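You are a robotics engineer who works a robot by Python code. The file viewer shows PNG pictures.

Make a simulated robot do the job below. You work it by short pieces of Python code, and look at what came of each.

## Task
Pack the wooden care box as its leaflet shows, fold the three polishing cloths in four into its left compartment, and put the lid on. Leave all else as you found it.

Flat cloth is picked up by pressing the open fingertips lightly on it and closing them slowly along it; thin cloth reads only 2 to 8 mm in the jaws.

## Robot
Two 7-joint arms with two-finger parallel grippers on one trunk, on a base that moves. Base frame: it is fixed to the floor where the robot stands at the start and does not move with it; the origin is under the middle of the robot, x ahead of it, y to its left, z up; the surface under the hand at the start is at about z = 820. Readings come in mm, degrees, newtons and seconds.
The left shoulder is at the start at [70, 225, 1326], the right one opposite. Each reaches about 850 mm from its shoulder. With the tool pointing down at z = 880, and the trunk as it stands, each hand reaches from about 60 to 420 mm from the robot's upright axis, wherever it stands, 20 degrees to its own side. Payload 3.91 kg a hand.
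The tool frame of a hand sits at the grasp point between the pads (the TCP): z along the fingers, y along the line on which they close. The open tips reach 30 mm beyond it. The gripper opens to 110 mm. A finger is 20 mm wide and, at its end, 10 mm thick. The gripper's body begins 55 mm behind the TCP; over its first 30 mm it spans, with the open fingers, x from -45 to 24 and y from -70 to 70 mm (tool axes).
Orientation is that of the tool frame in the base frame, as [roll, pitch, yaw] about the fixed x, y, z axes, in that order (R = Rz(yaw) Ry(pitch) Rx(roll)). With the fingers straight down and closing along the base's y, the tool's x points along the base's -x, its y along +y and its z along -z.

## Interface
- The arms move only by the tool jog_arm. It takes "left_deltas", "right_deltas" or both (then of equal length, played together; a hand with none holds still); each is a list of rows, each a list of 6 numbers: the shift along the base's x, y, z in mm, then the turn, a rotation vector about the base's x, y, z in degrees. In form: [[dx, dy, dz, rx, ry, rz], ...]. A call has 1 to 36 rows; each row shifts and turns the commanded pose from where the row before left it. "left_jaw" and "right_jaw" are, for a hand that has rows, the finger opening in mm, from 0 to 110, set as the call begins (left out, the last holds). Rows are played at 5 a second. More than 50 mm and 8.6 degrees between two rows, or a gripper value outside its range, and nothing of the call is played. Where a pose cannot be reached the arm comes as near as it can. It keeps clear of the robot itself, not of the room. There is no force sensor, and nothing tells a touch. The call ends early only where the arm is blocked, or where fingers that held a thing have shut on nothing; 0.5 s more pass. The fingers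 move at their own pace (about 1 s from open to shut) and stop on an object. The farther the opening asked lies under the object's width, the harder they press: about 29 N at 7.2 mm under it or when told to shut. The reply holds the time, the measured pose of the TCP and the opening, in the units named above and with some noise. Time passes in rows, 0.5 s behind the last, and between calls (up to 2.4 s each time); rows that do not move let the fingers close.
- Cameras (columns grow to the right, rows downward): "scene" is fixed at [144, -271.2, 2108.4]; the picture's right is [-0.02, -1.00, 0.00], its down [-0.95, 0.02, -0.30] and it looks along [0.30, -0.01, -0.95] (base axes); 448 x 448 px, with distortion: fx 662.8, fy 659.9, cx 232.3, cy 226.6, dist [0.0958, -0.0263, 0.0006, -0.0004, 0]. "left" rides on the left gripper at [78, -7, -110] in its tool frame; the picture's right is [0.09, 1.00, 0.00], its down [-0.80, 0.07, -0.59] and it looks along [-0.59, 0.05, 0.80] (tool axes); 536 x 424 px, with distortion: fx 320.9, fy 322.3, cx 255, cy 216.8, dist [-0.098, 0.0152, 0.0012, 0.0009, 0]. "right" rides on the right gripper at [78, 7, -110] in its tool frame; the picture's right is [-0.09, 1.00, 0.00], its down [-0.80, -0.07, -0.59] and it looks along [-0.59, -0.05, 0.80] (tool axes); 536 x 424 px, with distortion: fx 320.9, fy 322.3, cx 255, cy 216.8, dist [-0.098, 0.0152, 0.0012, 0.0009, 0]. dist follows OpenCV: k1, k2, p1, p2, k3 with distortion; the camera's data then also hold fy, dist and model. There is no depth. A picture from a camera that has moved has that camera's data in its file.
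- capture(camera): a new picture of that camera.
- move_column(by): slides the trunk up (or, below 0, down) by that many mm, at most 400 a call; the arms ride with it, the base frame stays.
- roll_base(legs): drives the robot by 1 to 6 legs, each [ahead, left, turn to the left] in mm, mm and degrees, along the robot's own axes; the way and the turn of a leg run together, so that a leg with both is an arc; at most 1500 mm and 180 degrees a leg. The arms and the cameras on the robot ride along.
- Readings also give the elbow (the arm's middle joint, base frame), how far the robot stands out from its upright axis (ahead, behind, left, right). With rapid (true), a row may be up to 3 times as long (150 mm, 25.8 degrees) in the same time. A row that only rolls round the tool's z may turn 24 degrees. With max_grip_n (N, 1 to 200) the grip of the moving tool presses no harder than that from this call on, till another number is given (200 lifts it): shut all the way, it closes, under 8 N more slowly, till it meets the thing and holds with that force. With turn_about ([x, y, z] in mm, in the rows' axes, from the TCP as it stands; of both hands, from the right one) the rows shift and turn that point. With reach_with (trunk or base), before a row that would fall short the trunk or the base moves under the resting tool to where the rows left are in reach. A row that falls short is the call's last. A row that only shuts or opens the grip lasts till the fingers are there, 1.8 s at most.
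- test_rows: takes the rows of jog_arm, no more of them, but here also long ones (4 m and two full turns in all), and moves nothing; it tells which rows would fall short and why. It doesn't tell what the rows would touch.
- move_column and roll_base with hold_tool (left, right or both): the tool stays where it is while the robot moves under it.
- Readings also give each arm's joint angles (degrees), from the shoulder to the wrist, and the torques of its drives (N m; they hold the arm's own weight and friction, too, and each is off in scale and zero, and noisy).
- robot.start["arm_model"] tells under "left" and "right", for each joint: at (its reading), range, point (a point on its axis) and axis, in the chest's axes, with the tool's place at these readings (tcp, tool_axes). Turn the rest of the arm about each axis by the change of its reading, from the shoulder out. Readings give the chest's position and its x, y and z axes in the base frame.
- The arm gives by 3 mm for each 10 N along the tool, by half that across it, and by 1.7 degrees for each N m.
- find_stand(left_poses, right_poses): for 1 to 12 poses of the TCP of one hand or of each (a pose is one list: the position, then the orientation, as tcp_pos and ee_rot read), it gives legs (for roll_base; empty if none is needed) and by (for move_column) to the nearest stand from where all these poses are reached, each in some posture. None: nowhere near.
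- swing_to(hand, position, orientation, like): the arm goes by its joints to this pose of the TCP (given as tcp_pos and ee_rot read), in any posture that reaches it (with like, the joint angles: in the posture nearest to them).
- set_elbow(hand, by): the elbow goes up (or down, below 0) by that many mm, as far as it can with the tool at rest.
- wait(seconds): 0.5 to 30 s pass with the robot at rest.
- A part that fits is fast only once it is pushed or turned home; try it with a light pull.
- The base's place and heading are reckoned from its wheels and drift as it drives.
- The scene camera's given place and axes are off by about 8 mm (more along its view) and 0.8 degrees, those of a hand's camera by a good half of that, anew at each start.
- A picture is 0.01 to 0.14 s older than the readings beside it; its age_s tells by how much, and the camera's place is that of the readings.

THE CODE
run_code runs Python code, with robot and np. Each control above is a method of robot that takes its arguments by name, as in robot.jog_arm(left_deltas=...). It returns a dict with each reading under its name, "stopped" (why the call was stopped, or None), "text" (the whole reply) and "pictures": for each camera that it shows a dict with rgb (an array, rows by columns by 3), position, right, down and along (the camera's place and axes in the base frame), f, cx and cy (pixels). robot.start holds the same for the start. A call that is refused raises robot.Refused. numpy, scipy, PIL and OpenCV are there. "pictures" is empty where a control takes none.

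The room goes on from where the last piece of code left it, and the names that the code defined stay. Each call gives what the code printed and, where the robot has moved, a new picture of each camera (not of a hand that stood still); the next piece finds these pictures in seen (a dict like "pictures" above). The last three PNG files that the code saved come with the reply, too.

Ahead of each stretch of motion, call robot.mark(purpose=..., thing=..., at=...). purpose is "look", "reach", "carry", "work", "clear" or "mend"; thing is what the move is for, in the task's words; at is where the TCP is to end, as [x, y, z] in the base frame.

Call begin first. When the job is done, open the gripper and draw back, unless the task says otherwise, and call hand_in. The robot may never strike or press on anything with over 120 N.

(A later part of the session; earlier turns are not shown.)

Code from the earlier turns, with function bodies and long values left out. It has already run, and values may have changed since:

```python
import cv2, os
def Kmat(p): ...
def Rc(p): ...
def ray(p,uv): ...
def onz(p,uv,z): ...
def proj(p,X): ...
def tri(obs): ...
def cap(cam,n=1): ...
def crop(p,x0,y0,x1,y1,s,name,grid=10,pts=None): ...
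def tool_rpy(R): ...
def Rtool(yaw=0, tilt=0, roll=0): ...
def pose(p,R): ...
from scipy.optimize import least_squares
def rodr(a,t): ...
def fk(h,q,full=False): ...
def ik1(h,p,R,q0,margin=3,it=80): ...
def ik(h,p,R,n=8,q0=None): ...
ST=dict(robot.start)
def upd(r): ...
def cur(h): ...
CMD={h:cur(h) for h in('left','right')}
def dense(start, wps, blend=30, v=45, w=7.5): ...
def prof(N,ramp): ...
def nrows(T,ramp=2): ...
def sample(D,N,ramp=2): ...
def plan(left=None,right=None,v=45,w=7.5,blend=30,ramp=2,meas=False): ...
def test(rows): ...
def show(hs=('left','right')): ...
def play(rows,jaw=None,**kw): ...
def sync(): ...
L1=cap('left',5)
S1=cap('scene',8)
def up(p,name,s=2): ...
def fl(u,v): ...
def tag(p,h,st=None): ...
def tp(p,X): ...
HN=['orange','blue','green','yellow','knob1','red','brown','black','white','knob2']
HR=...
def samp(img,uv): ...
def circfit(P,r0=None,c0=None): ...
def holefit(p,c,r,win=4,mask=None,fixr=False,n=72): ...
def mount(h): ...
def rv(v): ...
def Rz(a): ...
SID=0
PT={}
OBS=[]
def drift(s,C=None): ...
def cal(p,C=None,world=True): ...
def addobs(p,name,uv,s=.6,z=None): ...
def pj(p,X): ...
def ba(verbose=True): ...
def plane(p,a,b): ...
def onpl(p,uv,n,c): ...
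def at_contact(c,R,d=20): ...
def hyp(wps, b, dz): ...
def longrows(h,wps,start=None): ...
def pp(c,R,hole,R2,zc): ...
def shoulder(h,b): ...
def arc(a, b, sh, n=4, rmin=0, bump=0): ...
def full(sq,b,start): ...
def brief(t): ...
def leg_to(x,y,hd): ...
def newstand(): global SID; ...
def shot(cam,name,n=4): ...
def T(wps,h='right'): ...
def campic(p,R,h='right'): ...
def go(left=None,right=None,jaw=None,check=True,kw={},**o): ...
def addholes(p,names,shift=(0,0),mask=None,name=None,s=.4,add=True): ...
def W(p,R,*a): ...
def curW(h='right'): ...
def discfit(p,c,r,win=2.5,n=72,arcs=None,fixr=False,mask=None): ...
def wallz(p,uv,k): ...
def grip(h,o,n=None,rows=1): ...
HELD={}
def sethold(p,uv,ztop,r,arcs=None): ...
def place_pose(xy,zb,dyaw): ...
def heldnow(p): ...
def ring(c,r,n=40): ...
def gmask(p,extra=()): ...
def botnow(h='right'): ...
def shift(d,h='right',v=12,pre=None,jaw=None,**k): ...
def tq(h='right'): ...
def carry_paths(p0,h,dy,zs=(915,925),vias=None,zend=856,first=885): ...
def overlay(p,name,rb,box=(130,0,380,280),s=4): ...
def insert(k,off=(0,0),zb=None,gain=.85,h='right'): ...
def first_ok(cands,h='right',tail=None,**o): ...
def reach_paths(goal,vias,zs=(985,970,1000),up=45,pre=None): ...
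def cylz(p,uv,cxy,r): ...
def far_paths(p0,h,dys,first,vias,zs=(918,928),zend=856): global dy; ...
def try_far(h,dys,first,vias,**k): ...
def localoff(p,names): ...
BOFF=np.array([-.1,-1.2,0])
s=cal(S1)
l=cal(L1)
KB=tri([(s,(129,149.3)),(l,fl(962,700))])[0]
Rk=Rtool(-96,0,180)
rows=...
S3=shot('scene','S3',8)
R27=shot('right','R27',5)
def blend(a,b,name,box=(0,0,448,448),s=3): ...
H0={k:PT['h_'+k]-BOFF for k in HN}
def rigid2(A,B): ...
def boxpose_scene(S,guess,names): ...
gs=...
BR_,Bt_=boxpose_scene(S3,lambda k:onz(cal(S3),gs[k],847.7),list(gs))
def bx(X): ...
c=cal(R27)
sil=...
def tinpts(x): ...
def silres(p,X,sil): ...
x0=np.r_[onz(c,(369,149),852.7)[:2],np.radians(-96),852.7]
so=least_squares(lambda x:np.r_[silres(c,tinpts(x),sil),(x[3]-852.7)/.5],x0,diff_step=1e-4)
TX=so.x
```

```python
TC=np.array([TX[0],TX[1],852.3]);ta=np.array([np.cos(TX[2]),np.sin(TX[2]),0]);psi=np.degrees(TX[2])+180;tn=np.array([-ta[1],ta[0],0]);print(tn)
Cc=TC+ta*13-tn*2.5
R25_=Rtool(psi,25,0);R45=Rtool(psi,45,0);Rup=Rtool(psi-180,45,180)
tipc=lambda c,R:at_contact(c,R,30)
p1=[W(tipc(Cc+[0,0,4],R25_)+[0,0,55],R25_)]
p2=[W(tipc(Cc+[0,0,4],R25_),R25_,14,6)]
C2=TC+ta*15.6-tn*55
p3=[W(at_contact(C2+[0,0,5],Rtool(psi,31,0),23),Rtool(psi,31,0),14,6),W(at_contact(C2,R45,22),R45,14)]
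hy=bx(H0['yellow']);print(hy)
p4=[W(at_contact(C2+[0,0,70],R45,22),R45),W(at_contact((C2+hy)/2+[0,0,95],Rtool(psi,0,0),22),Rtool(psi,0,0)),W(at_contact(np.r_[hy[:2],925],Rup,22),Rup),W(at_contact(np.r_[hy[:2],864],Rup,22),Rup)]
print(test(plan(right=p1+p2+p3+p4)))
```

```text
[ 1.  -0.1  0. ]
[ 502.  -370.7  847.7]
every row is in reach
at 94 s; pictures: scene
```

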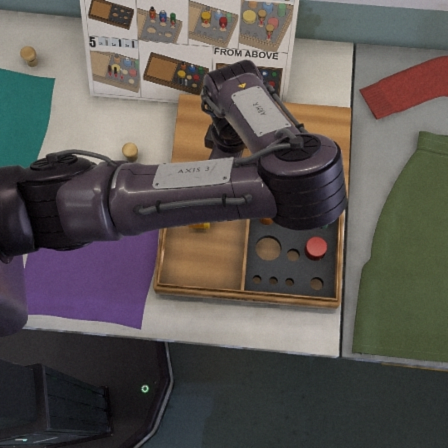

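```python
robot.mark(purpose='mend',thing='yellow tin',at=list(p3[-1][0]))
go(right=p1,jaw={'right':57},v=35);show(['right'])
R28=shot('right','R28');c=cal(R28)
def fingers(p,R,o):
    X=[[x,s*y,z] for s in(-1,1) for x in(-10,10) for y in(o/2,o/2+10) for z in(30,)];return np.array(X)@R.T+p
crop(R28,130,0,400,270,4,'a.png',pts=np.vstack([proj(c,tinpts(TX)[::4]),proj(c,np.linspace(bx(PT['rimBLin']),bx(PT['rimBRin']),60))]))
```

```text
right tcp [569.6, -259.1, 937.6] rot [179.9, 25.1, -93.0] open 56.8 elbow [405.0, -362.0, 1428.0] 
   q [35.9, 118.5, -94.4, 120.7, -26.2, 21.3, 13.9] cmd err [ 0.9 -1.3 -0.9]
t 95.4 base [320.1, 125.1, 10.4] chest [323.1, 126.8, 1326.4] stopped None
Traceback (most recent call last):
  File "code55", line 7, in <module>
    crop(R28,130,0,400,270,4,'a.png',pts=np.vstack([proj(c,tinpts(TX)[::4]),proj(c,np.linspace(bx(PT['rimBLin']),bx(PT['rimBRin']),60))]))
    ~~~~^^^^^^^^^^^^^^^^^^^^^^^^^^^^^^^^^^^^^^^^^^^^^^^^^^^^^^^^^^^^^^^^^^^^^^^^^^^^^^^^^^^^^^^^^^^^^^^^^^^^^^^^^^^^^^^^^^^^^^^^^^^^^^^^^^
  File "code2", line 44, in crop
    cv2.circle(a,(int((u-x0+.5)*s),int((v-y0+.5)*s)),2,(255,0,255),-1)
    ~~~~~~~~~~^^^^^^^^^^^^^^^^^^^^^^^^^^^^^^^^^^^^^^^^^^^^^^^^^^^^^^^^
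cv2.error: OpenCV(4.12.0) :-1: error: (-5:Bad argument) in function 'circle'
> Overload resolution failed:
>  - Can't parse 'center'. Sequence item with index 0 has a wrong type
>  - Can't parse 'center'. Sequence item with index 0 has a wrong type
at 95 s; pictures: scene, right
```

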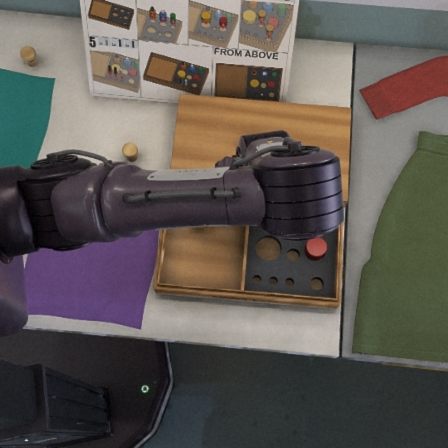

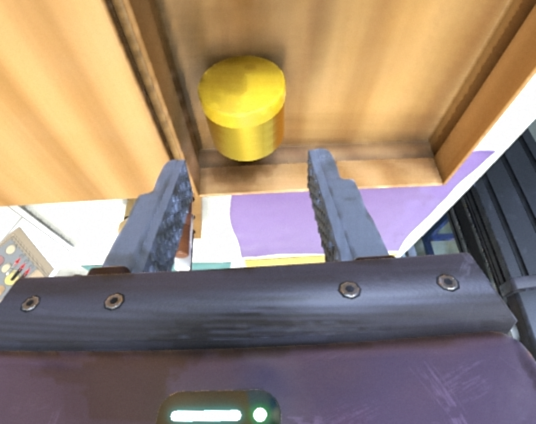

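```python
_crop=crop
def crop(p,x0,y0,x1,y1,s,name,grid=10,pts=None):
    if pts is not None:
        pts=np.array(pts).reshape(-1,2);pts=pts[np.isfinite(pts).all(1)&(np.abs(pts)<2000).all(1)]
    _crop(p,x0,y0,x1,y1,s,name,grid,pts)
crop(R28,110,0,350,220,5,'a.png',pts=np.vstack([proj(c,tinpts(TX)[::4]),proj(c,np.linspace(bx(PT['rimBLin']),bx(PT['rimBRin']),60)[:28])]))
```

```text
at 95 s; pictures: a.png
```

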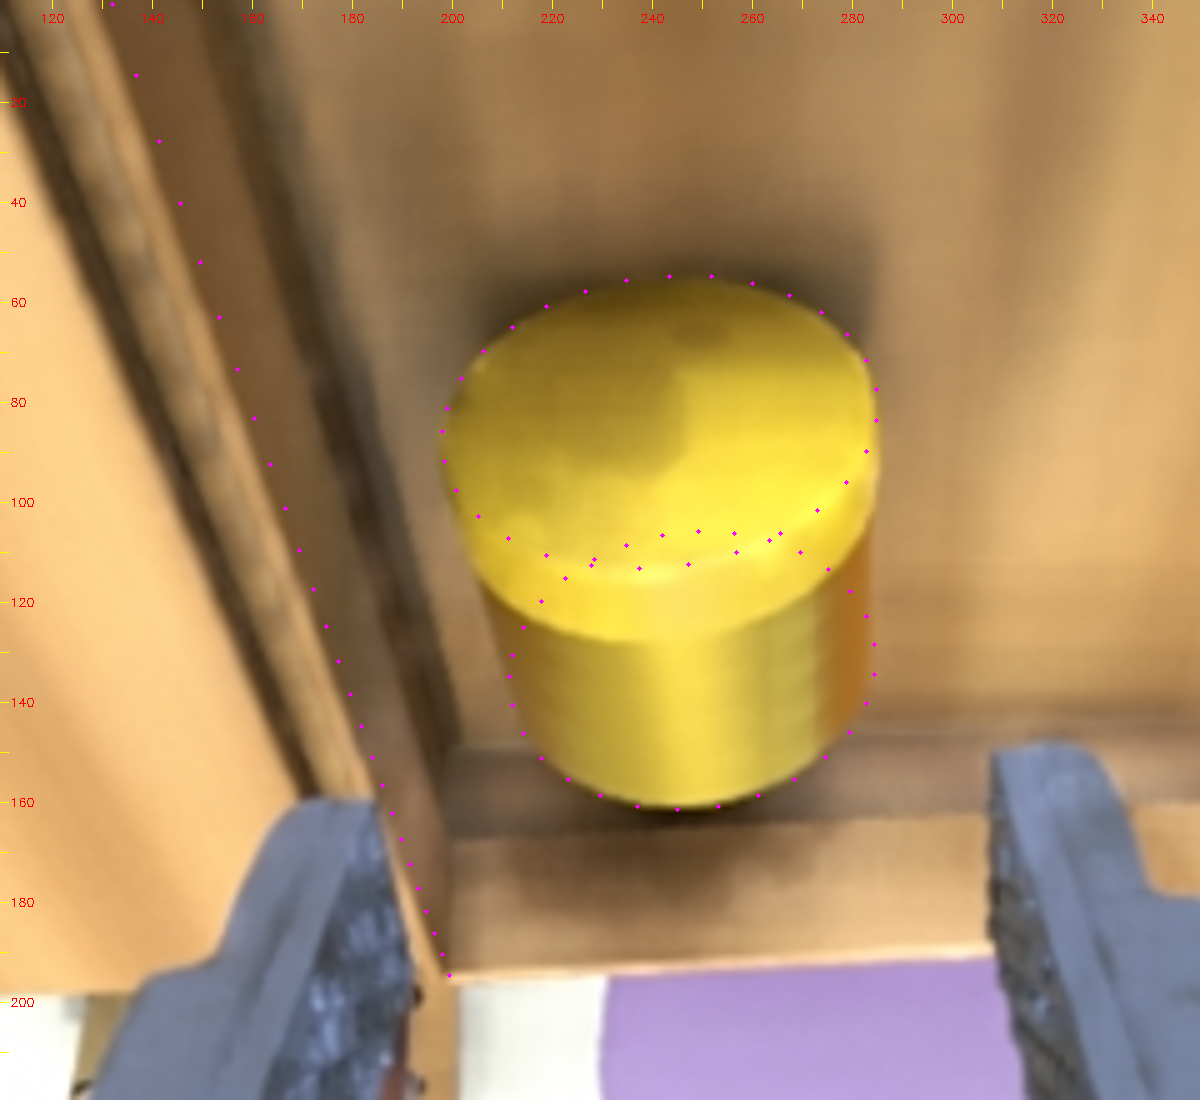

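```python
go(right=p2+p3,ramp=1);show(['right'])
R29=shot('right','R29');c=cal(R29)
T2=TX.copy();T2[:2]-=tn[:2]*51.5
crop(R29,130,40,380,280,4,'a.png',pts=proj(c,tinpts(T2)[::4]))
```

```text
right tcp [516.2, -259.9, 867.3] rot [179.8, 44.8, -93.5] open 56.8 elbow [453.0, -378.0, 1360.0] 
   q [32.7, 102.0, -114.9, 100.3, 0.3, 44.0, 12.2] cmd err [ 0.3  0.5 -0.6]
t 98.0 base [320.1, 125.1, 10.4] chest [323.0, 126.6, 1326.4] stopped None
at 98 s; pictures: scene, right, a.png
```

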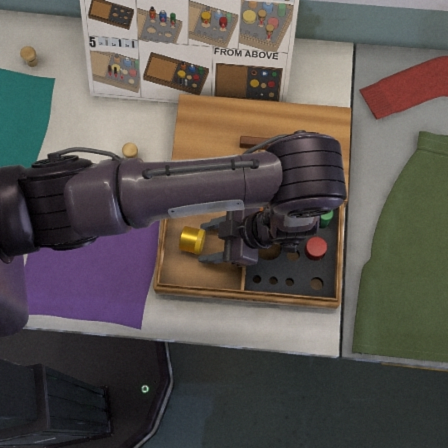

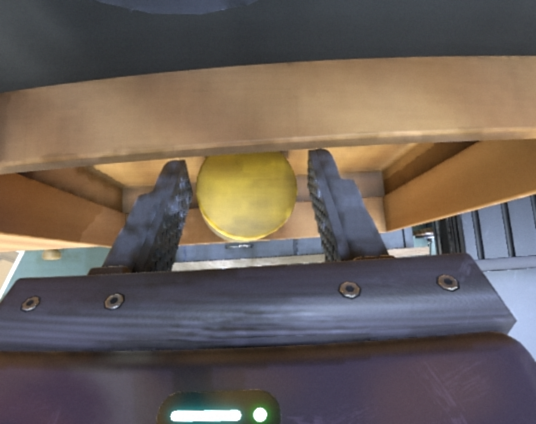

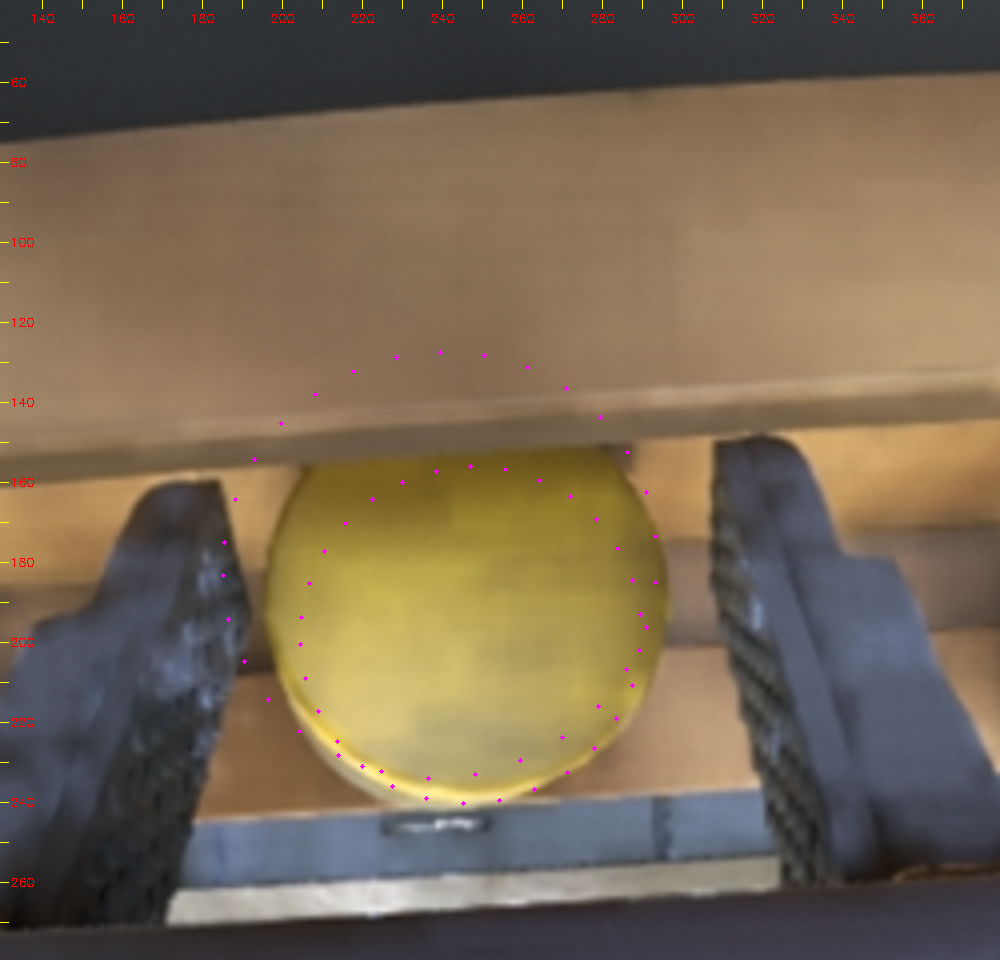

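```python
S4=shot('scene','S4',8);s=cal(S4)
def ysil(p,box,thr=None):
    x0,y0,x1,y1=box;k=8
    im=cv2.resize(p['rgb'][y0:y1,x0:x1],None,fx=k,fy=k,interpolation=cv2.INTER_CUBIC).astype(float)
    sat=(im[...,:2].mean(-1)-im[...,2])/(im[...,:2].mean(-1)+1)
    return sat
silh=np.array([(205.5,156),(199,169),(196,185),(197.5,203),(203,217),(212,229.5),(225,238),(242,241),(258,238.5),(272,232),(285,219),(293,204),(296.3,187),(294,171),(288,158)])
T3=least_squares(lambda x:silres(c,tinpts(np.r_[x,852.5]),silh),T2[:3]+[0,14,0],diff_step=1e-4);print(T3.x[:2],np.degrees(T3.x[2]),np.round(T3.fun,1))
crop(S4,165,215,245,275,14,'a.png',pts=proj(s,tinpts(np.r_[T3.x,852.5])[::5]))
```

```text
[ 517.4 -219.9] -103.03497359308786 [ 0.   0.7  0.6 -1.1 -0.8  0.   0.7  1.3  0.3 -1.7  0.   0.8  0.5 -0.  -0.8]
at 98 s; pictures: a.png
```

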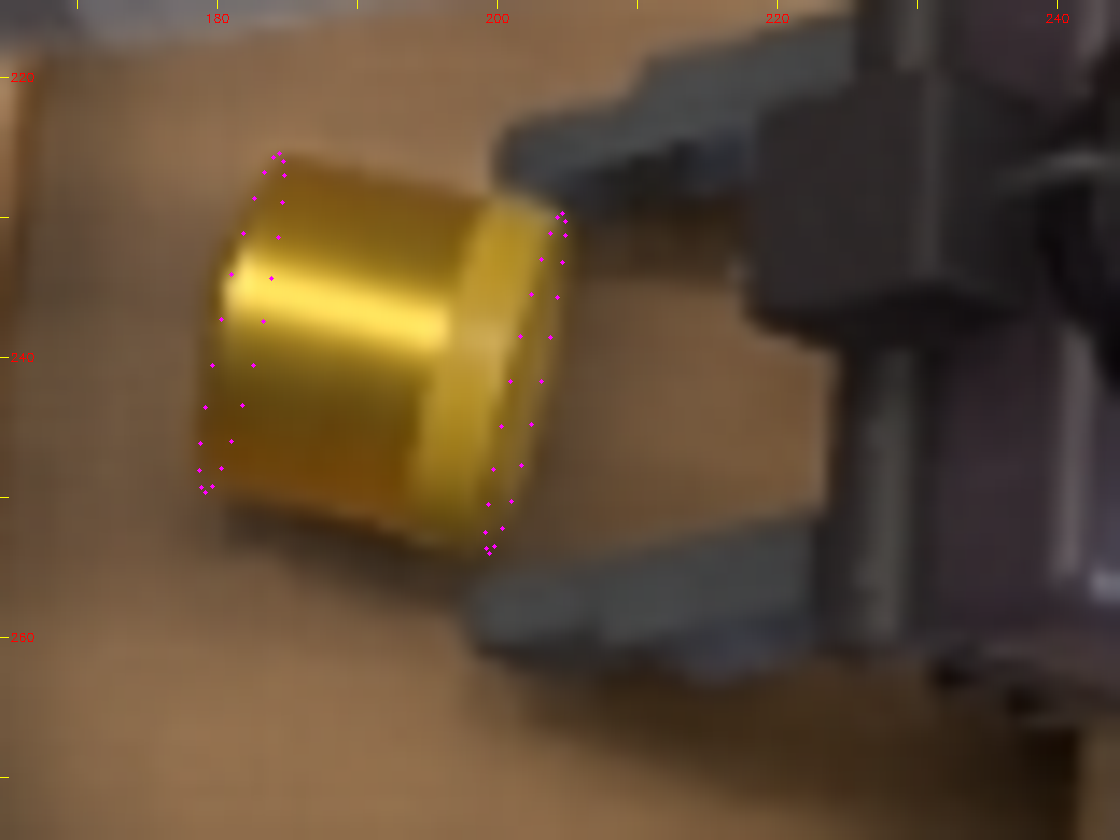

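```python
x=T3.x;TC=np.array([x[0],x[1],852.5]);ta=np.array([np.cos(x[2]),np.sin(x[2]),0]);psi=np.degrees(x[2])+180
R45=Rtool(psi,45,0);C2=TC+ta*15.6
robot.mark(purpose='mend',thing='yellow tin',at=list(W(at_contact(C2,R45,22),R45)[0]))
e=cur('right')[0]-CMD['right'][0]
go(right=[W(at_contact(C2,R45,22)-e,R45)],v=7,w=4,ramp=1);grip('right',0,25);show(['right'])
R30=shot('right','R30');S5=shot('scene','S5',8);c=cal(R30);s=cal(S5)
crop(R30,160,110,340,270,6,'a.png',pts=proj(c,tinpts(np.r_[x,852.5])[::4]))
crop(S5,165,215,245,275,14,'b.png',pts=proj(s,tinpts(np.r_[x,852.5])[::5]))
```

```text
right tcp [516.6, -249.8, 868.3] rot [179.8, 45.0, -102.6] open 48.8 elbow [444.0, -378.0, 1361.0] 
   q [36.3, 103.4, -122.5, 103.4, 10.3, 40.3, 21.1] cmd err [ 1.2 -0.3 -0.3]
t 100.2 base [320.1, 125.1, 10.4] chest [322.9, 126.6, 1324.4] stopped None
at 100 s; pictures: scene, right, a.png, b.png
```

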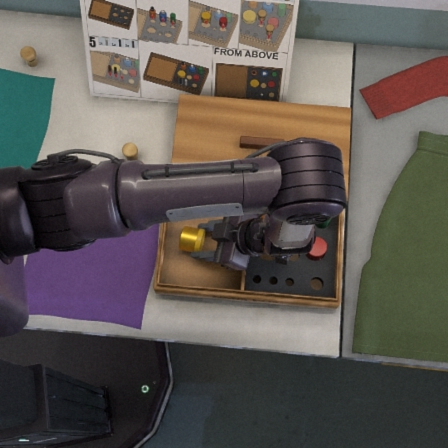

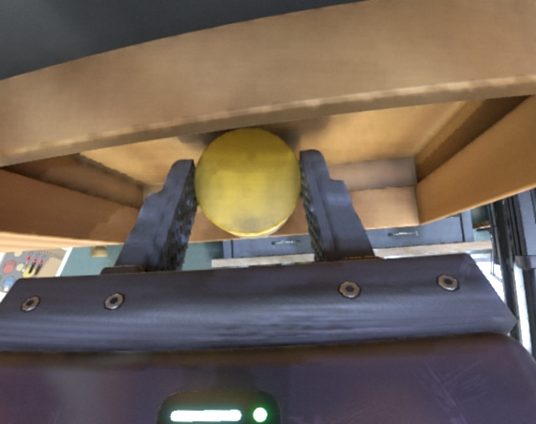

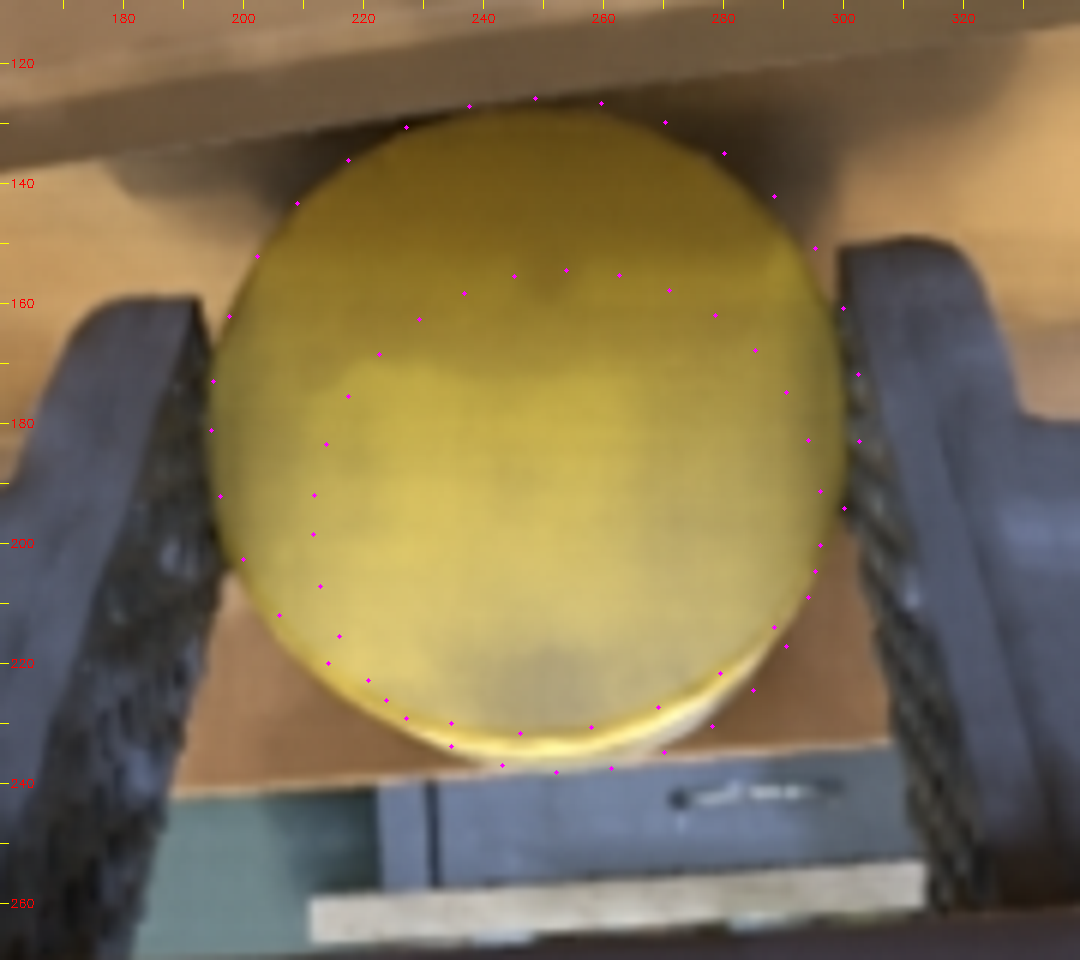

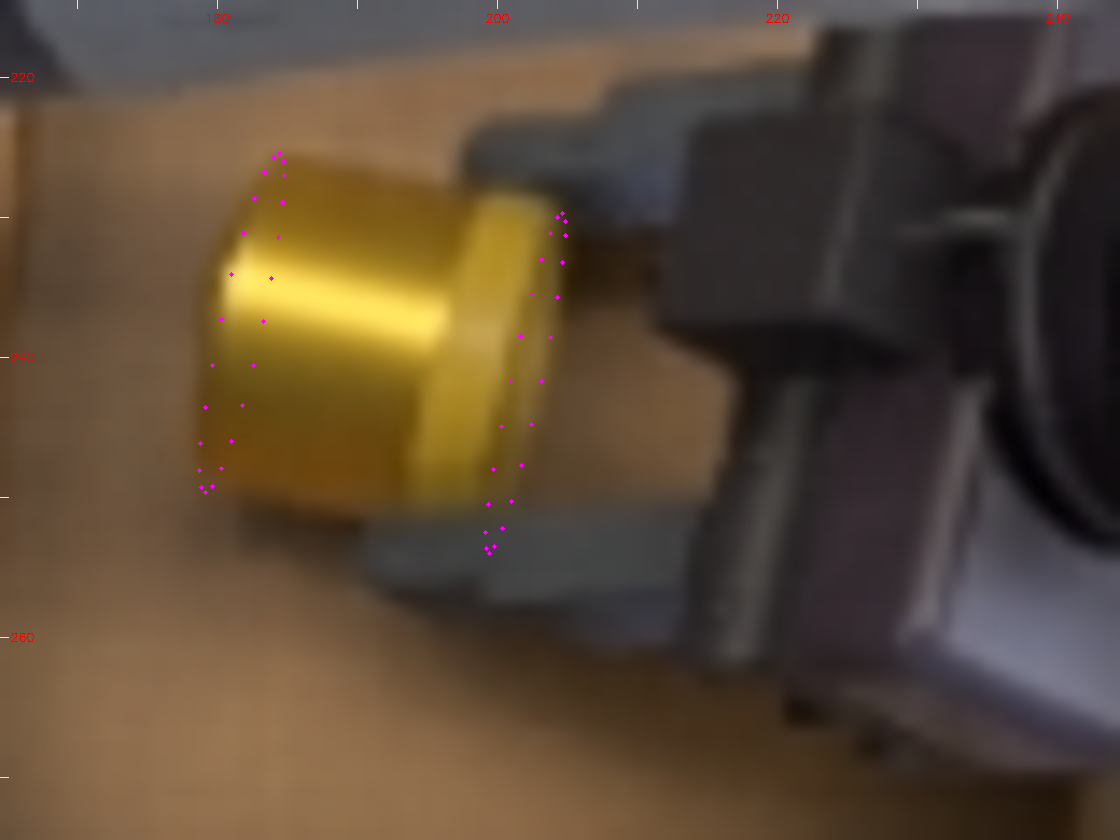

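```python
silh=np.array([(248,127.5),(230,130.5),(215,138),(203,152),(196,168),(194,184),(198,203),(208,217),(222,229),(238,236.5),(252,237.7),(268,233),(281,223),(293,207),(299.5,190),(300,172),(294,153),(282,139),(265,130)])
pw,Rw=curW();hd=np.arctan2(-Rw[1,2],-Rw[0,2]);print(np.degrees(hd))
so=least_squares(lambda y:silres(c,tinpts(np.r_[y[0],y[1],hd,y[2]]),silh),[x[0],x[1],852.5],diff_step=1e-4);print(so.x,np.round(so.fun,1))
ax=np.array([np.cos(hd),np.sin(hd),0]);TC=so.x
HELD.update(top=Rw.T@(TC+ax*20.6-pw),bot=Rw.T@(TC-ax*20.6-pw),ax=Rw.T@ax,r=24.6,arcs=[(40,140),(220,320)],uv=np.zeros(2))
nn=np.cross(ax,[0,0,1.]);Rupr=rv(nn*90)@Rw;print(Rupr@HELD['ax'],HELD['top'],HELD['bot']);HELD['R']=Rupr
dy=-96-np.degrees(hd)
Rmid=Rz(dy/2)@rv(nn*45)@Rw
path=[W(pw+[0,0,65],Rw,25),W(np.r_[(pw[:2]+hy[:2])/2+[0,15],965],Rmid),W(*place_pose(hy,895,dy)),W(*place_pose(hy,856,dy),16)]
print(T(path+[W(*place_pose(hy,828,dy))]));rows=plan(right=path,blend=35,w=7);print(len(rows['right']),test(rows))
# lowest point of the tin, and of the camera, along the way
p,R=CMD['right'];Rd,td=drift(SID)
for d in rows['right']:
    p=p+d[:3];R=rv(d[3:])@R;P=Rd@p+td;Q=Rd@R;a=Q@HELD['ax'];ce=P+Q@(HELD['top']+HELD['bot'])/2
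    print(np.round(ce),'low',round(ce[2]-20.6*abs(a[2])-24.7*np.sqrt(max(0,1-a[2]**2))),'cam',np.round(P+Q@[78,7,-110]))
```

```text
-102.71157561045673
[ 519.  -217.9  852.1] [ 0.2  0.2 -0.2  0.8  1.   0.4 -0.6 -0.7 -2.  -0.8  0.3  1.8  2.7  0.1 -1.  -0.5 -0.8 -0.5 -0.1]
[-0. -0.  1.] [ 2.  -0.2 20.9] [-27.1  -0.1  50. ]
OK
20 every row is in reach
[ 518. -218.  861.] low 836 cam [ 474. -379.  899.]
[ 518. -218.  877.] low 852 cam [ 474. -379.  916.]
[ 519. -220.  902.] low 877 cam [ 474. -381.  940.]
[ 518. -226.  915.] low 889 cam [ 475. -385.  964.]
[ 517. -233.  917.] low 889 cam [ 476. -385.  986.]
[ 515. -241.  920.] low 890 cam [ 478. -385. 1006.]
[ 514. -251.  922.] low 891 cam [ 480. -384. 1025.]
[ 512. -262.  923.] low 891 cam [ 482. -381. 1042.]
[ 511. -273.  924.] low 891 cam [ 484. -378. 1057.]
[ 509. -285.  924.] low 892 cam [ 487. -374. 1069.]
[ 508. -297.  923.] low 892 cam [ 489. -368. 1078.]
[ 507. -310.  922.] low 892 cam [ 491. -362. 1085.]
[ 506. -323.  920.] low 891 cam [ 493. -356. 1088.]
[ 505. -336.  918.] low 891 cam [ 494. -349. 1089.]
[ 504. -348.  916.] low 891 cam [ 496. -340. 1087.]
[ 503. -358.  914.] low 892 cam [ 498. -330. 1083.]
[ 502. -368.  908.] low 887 cam [ 499. -328. 1074.]
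[ 502. -371.  892.] low 872 cam [ 499. -331. 1059.]
[ 502. -371.  882.] low 861 cam [ 499. -331. 1049.]
[ 502. -371.  877.] low 856 cam [ 499. -331. 1043.]
at 100 s; pictures: scene
```

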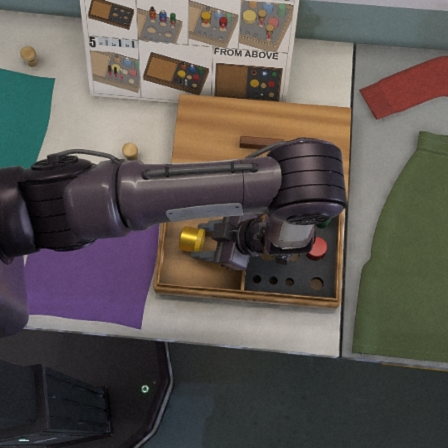

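```python
robot.mark(purpose='mend',thing='yellow tin',at=list(W(*place_pose(hy,828,dy))[0]))
play(rows);show(['right'])
for k in HN: PT['h_'+k]=bx(H0[k])
R31=shot('right','R31');c=cal(R31)
pw,Rw=curW();top=pw+Rw@HELD['top']
crop(R31,60,20,440,280,3,'a.png',pts=np.vstack([proj(c,ring(PT['h_'+k],HR[k])) for k in HN]+[proj(c,ring(top,24.7,40)),proj(c,ring(botnow(),24.3,24))]))
lo=localoff(R31,['knob1','knob2','white','black','brown']);print(lo,botnow(),Rw@HELD['ax'])
```

```text
right tcp [510.9, -353.8, 910.0] rot [-179.9, -44.8, -95.9] open 48.8 elbow [492.0, -374.0, 1308.0] 
   q [-36.0, 89.5, -25.8, 123.1, -82.0, -59.5, 70.0] cmd err [ 1.4 -0.2 -0.5]
t 105.8 base [320.1, 125.1, 10.4] chest [323.3, 127.0, 1327.2] stopped None
knob1 [0.14, -0.3] 46
knob2 [0.09, -0.22] 70
white [0.02, -0.35] 71
black [0.14, -0.24] 54
[ 0.1 -0.3] [ 503.3 -370.8  855.4] [ 0. -0.  1.]
at 106 s; pictures: scene, right, a.png
```

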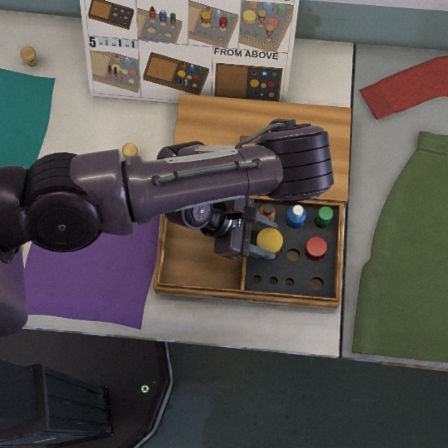

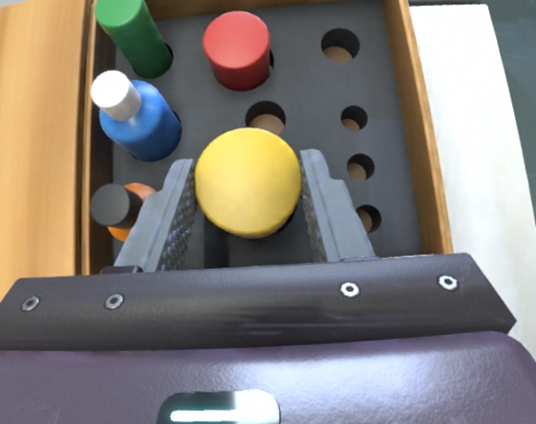

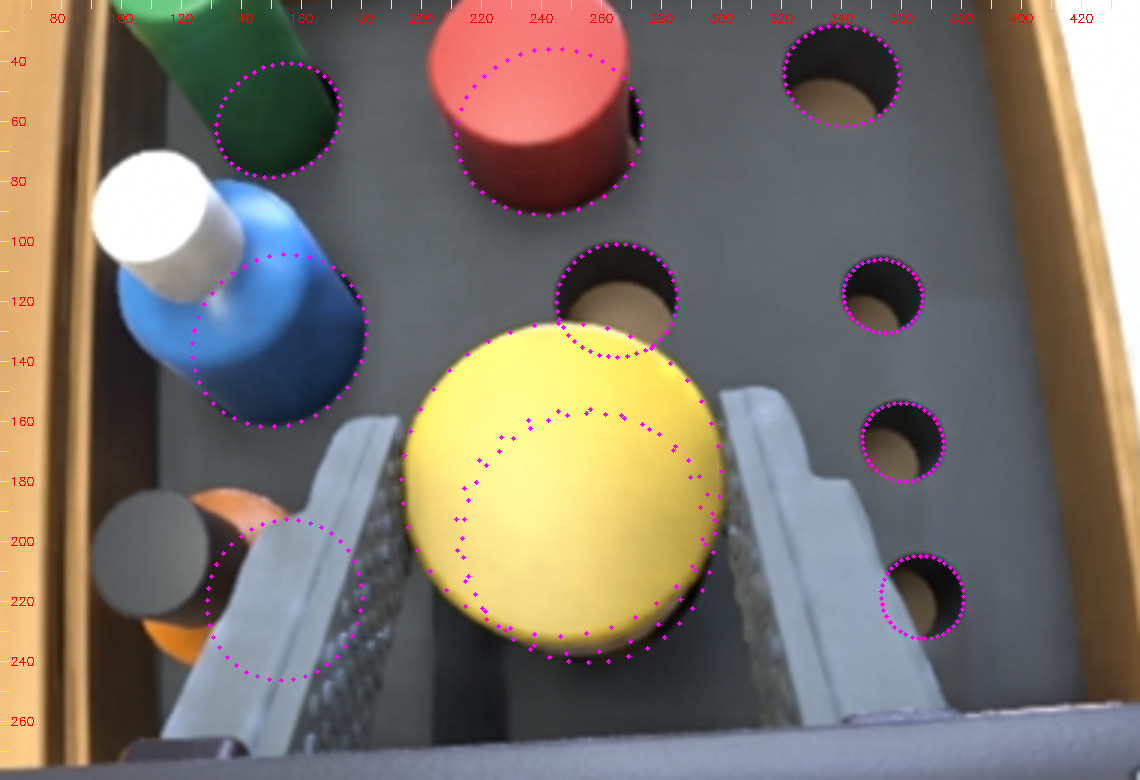

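```python
insert('yellow',lo,gain=.9,zb=829);show(['right'])
R32=shot('right','R32',2);c=cal(R32);pw,Rw=curW();top=pw+Rw@HELD['top']
crop(R32,150,90,350,270,5,'a.png',pts=np.vstack([proj(c,ring(PT['h_'+k]+np.r_[lo,0],HR[k])) for k in HN]+[proj(c,ring(top,24.7,40))]))
```

```text
bottom [ 503.3 -370.8  855.4] corr [-1.1 -0.2]
torques [2.83, 10.27, 1.48, 3.12, -1.35, -0.32, 0.0]
now [ 502.  -370.9  829. ] hole [ 502.  -370.7  847.7] cmd err [ 1.3 -0.1 -0.5]
torques [2.06, 10.99, 1.67, 3.13, -1.12, -0.26, -0.08]
right tcp [509.7, -353.9, 883.6] rot [180.0, -44.8, -95.9] open 48.8 elbow [474.0, -374.0, 1282.0] 
   q [-35.2, 83.5, -26.3, 118.1, -79.5, -63.5, 63.7] cmd err [ 1.3 -0.1 -0.5]
t 107.0 base [320.1, 125.1, 10.4] chest [323.2, 127.0, 1327.2] stopped None
at 107 s; pictures: scene, right, a.png
```

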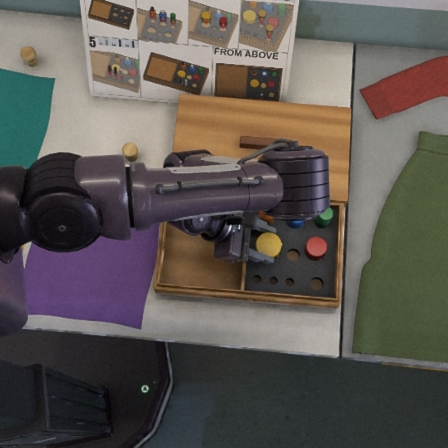

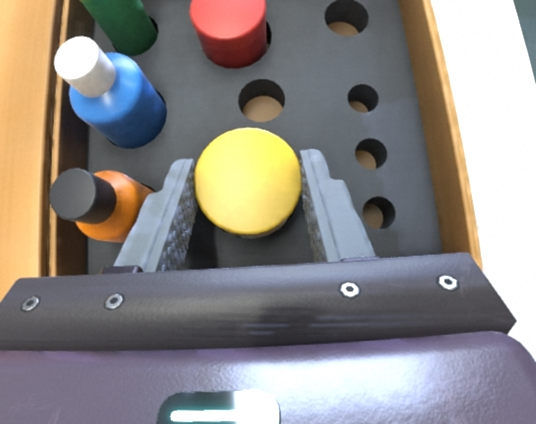

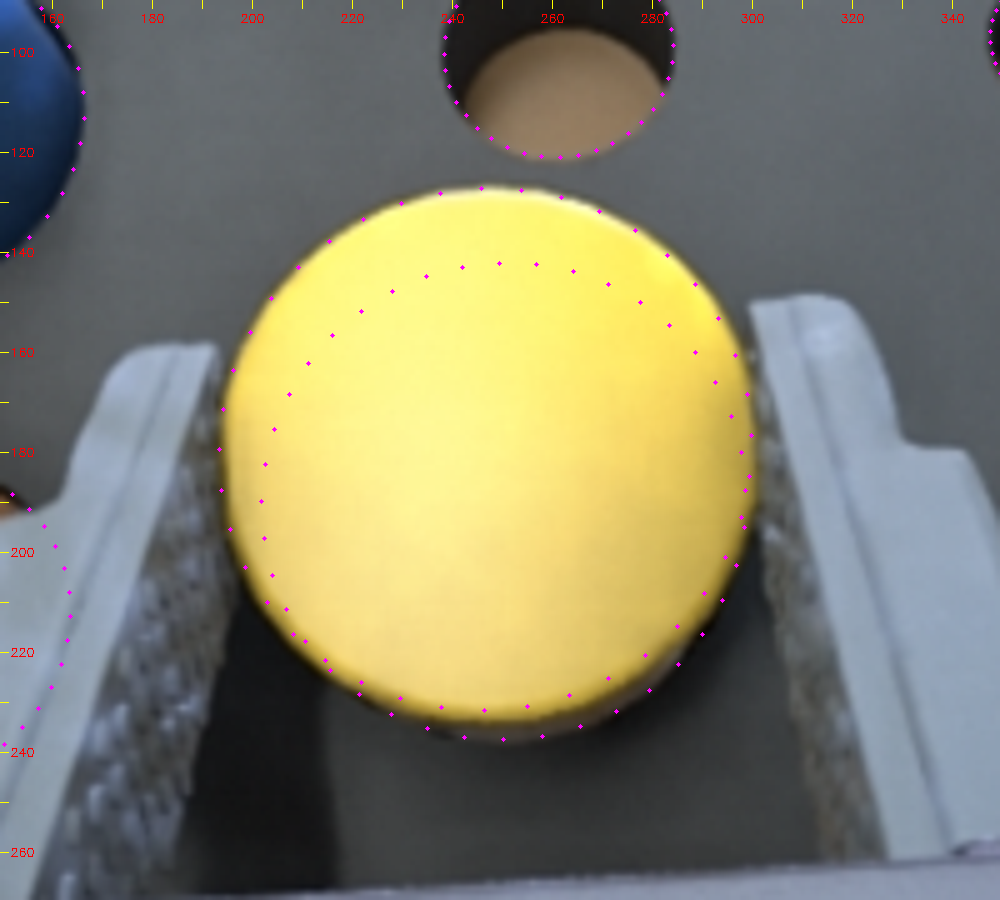

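```python
robot.mark(purpose='clear',thing='yellow tin',at=list(CMD['right'][0]+[0,10,50]))
grip('right',55)
c=cal(R31);print('wall inner top',onz(c,[(402,3),(440,250)],873),'outer',onz(c,[(411,5),(453,250)],865),'foam edge',onz(c,[(384,3),(421,252)],847.7))
Rw_=Rtool(-95.5,0,180);wc=np.array([406,-345.,0])
p0,R0_=curW()
path=[W(p0+[0,8,50],R0_,22,25),W(np.r_[wc[:2]+[20,0],950],Rtool(-95.5,10,180)),W(wc+[0,0,920],Rw_,30,15),W(wc+[0,0,884],Rw_,16)]
pull=[W(wc+[-55,5.5,884],Rw_,10)]
print(test(plan(right=path+pull+[W(wc+[-55,5.5,950],Rw_)])))
```

```text
wall inner top [[ 394.4 -468.2  873. ]
 [ 411.5 -322.2  873. ]] outer [[ 384.2 -472.4  865. ]
 [ 400.3 -320.4  865. ]] foam edge [[ 391.3 -490.8  847.7]
 [ 410.3 -321.6  847.7]]
right hand would fall short: row 5, 6, 7 (row 5: joint 1 at its end (1 is at the shoulder); short by 16.0 mm and 8.0 degrees; another posture of the arm reaches the last pose; with reach_with the robot looks for a place from which the rows are in reach)
at 108 s; pictures: scene, right
```

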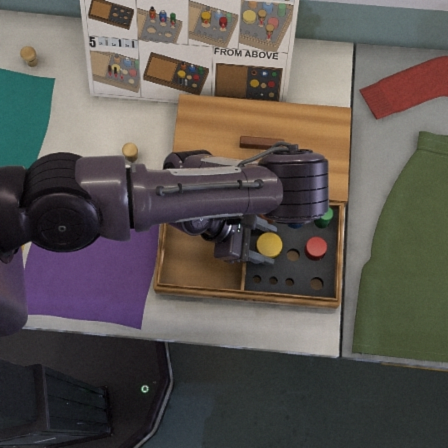

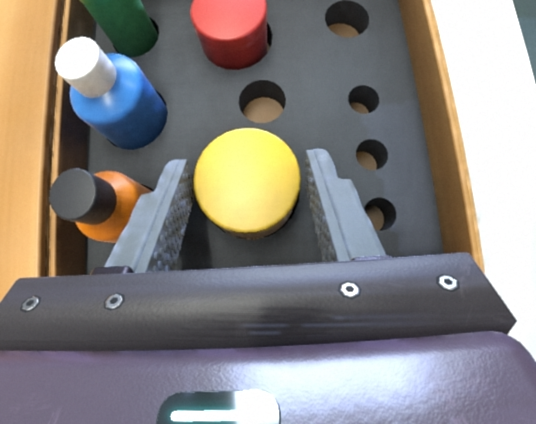

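```python
def wallc():
    for wy in(-345,-365):
      wc=np.array([404+(wy+345)*.1,wy,0.])
      for via in([W(p0+[0,0,70],Rtool(-95.5,15,180))],[W(p0+[10,-20,75],Rtool(-95.5,0,180))],[W(p0+[10,-40,75],Rtool(-95.5,-10,180))]):
        yield wc,[W(p0+[0,5,40],R0_,22,25)]+via+[W(wc+[0,0,935],Rw_,30,15),W(wc+[0,0,884],Rw_,16)]
for wc,path in wallc():
    pull=[W(wc+[-55,5.5,884],Rw_,10)]
    t1=brief(test(plan(right=path)));t=brief(test(plan(right=path+pull+[W(wc+[-55,5.5,950],Rw_)])));print(wc,t1[:50],'|',t[:70])
    if t=='OK' and t1=='OK': break
```

```text
[ 404. -345.    0.] OK | OK
at 108 s; pictures: scene
```

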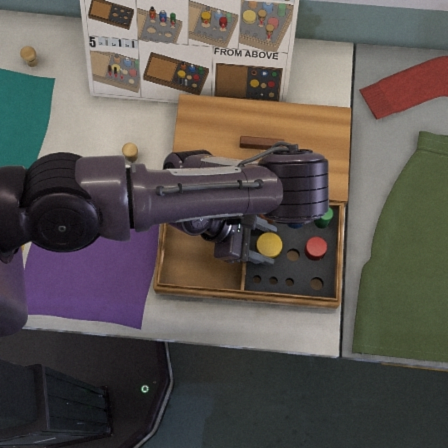

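```python
robot.mark(purpose='mend',thing='care box',at=list(path[-1][0]))
go(right=path);show(['right'])
R33=shot('right','R33',2)
c=cal(R33);crop(R33,100,0,400,280,3,'a.png',pts=np.vstack([proj(c,ring(PT['h_'+k],HR[k])) for k in HN]))
```

```text
right tcp [411.1, -344.9, 883.0] rot [180.0, 0.1, -95.1] open 54.7 elbow [510.0, -356.0, 1416.0] 
   q [-18.6, 112.0, -91.8, 120.1, 20.6, -7.4, 12.1] cmd err [ 1.2 -0.3 -1. ]
t 111.0 base [320.1, 125.1, 10.4] chest [322.8, 126.7, 1326.6] stopped None
at 111 s; pictures: scene, right, a.png
```

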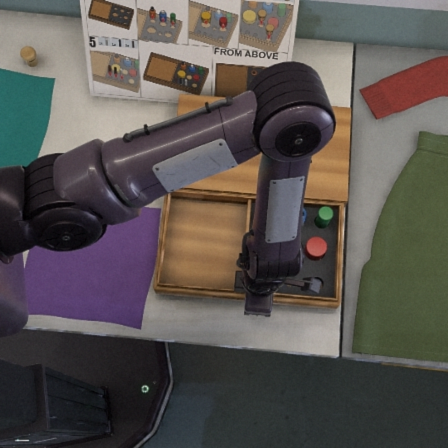

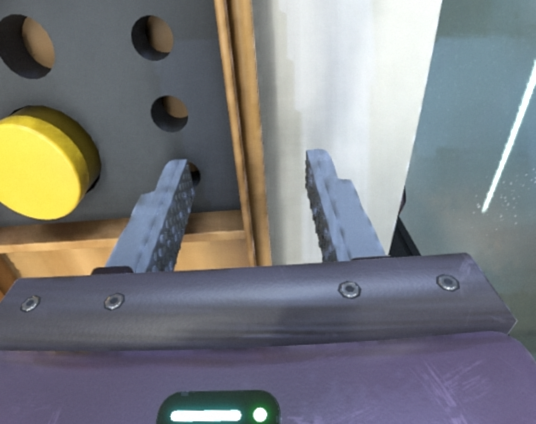

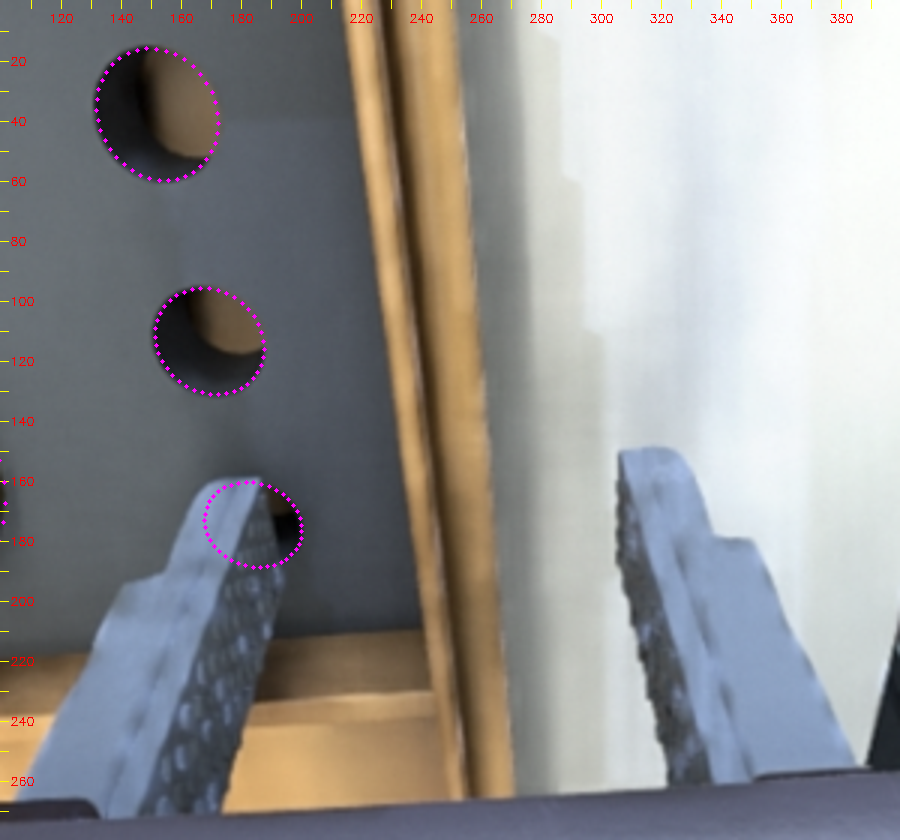

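```python
grip('right',0,20);print(ST['right_opening']);tq()
robot.mark(purpose='mend',thing='care box',at=list(CMD['right'][0]+[-56,4,0]))
shift([-56,4,0],v=11);tq();show(['right'])
robot.mark(purpose='clear',thing='care box',at=list(CMD['right'][0]+[0,0,70]))
grip('right',44)
R34=shot('right','R34',3)
```

```text
10.8
torques [0.48, 13.64, -1.77, -0.39, 0.86, -0.26, -0.05]
torques [-3.46, 13.47, -5.46, 1.08, -0.5, -0.2, 0.0]
right tcp [355.4, -341.3, 883.7] rot [-180.0, 0.1, -94.9] open 10.8 elbow [504.0, -364.0, 1391.0] 
   q [-21.7, 106.7, -100.2, 118.6, 32.1, -8.7, 6.5] cmd err [ 1.5 -0.3 -0.3]
t 115.2 base [320.0, 125.1, 10.4] chest [322.9, 126.7, 1326.6] stopped None
at 116 s; pictures: scene, right
```

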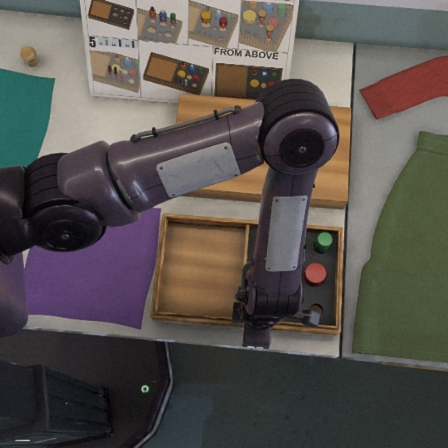

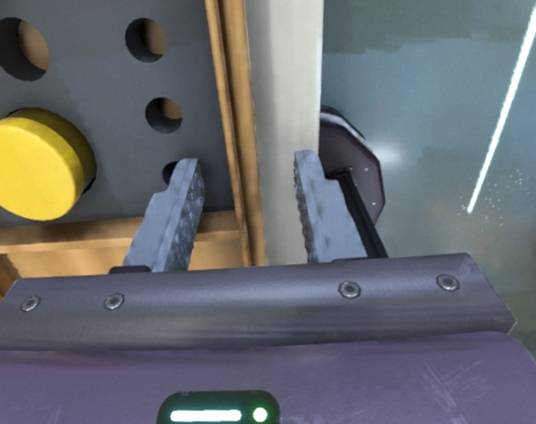

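```python
robot.mark(purpose='reach',thing='wooden knob',at=list(W(KB+[0,0,14],Rk)[0]))
rows=first_ok(reach_paths((np.r_[KB[:2],950],Rk),[[(560,-370),(700,-230)],[(580,-400),(730,-230)]],zs=(965,975),up=72),tail=[W(KB+[0,0,14],Rk)],blend=50,w=8.3)
play(rows);show(['right'])
R35=shot('right','R35');S6=shot('scene','S6',8);c=cal(R35)
crop(R35,170,30,330,190,7,'a.png',pts=np.vstack([proj(c,ring(KB,15,30)),proj(c,ring([KB[0],KB[1],820.8],11.6,24))]))
BR_,Bt_=boxpose_scene(S6,lambda k:H0[k]+[3,-1,0],['knob1','brown','black','white','knob2'])
```

```text
using (965, [(560, -370), (700, -230)]) 17 rows
right tcp [717.3, -87.5, 949.1] rot [179.9, 0.1, -95.5] open 43.9 elbow [648.0, -254.0, 1438.0] 
   q [-53.8, 134.2, 15.9, 124.6, -38.8, -2.1, 77.1] cmd err [ 1.3 -0.3 -0.9]
t 119.9 base [320.1, 125.1, 10.4] chest [324.4, 128.2, 1327.2] stopped None
box turn 0.9 shift [ 5.9 -0.7  0. ] res [[-0.3, -0.3], [0.1, 0.2], [-0.3, 0.1], [0.3, 0.1], [0.2, -0.1]]
at 120 s; pictures: scene, right, a.png
```

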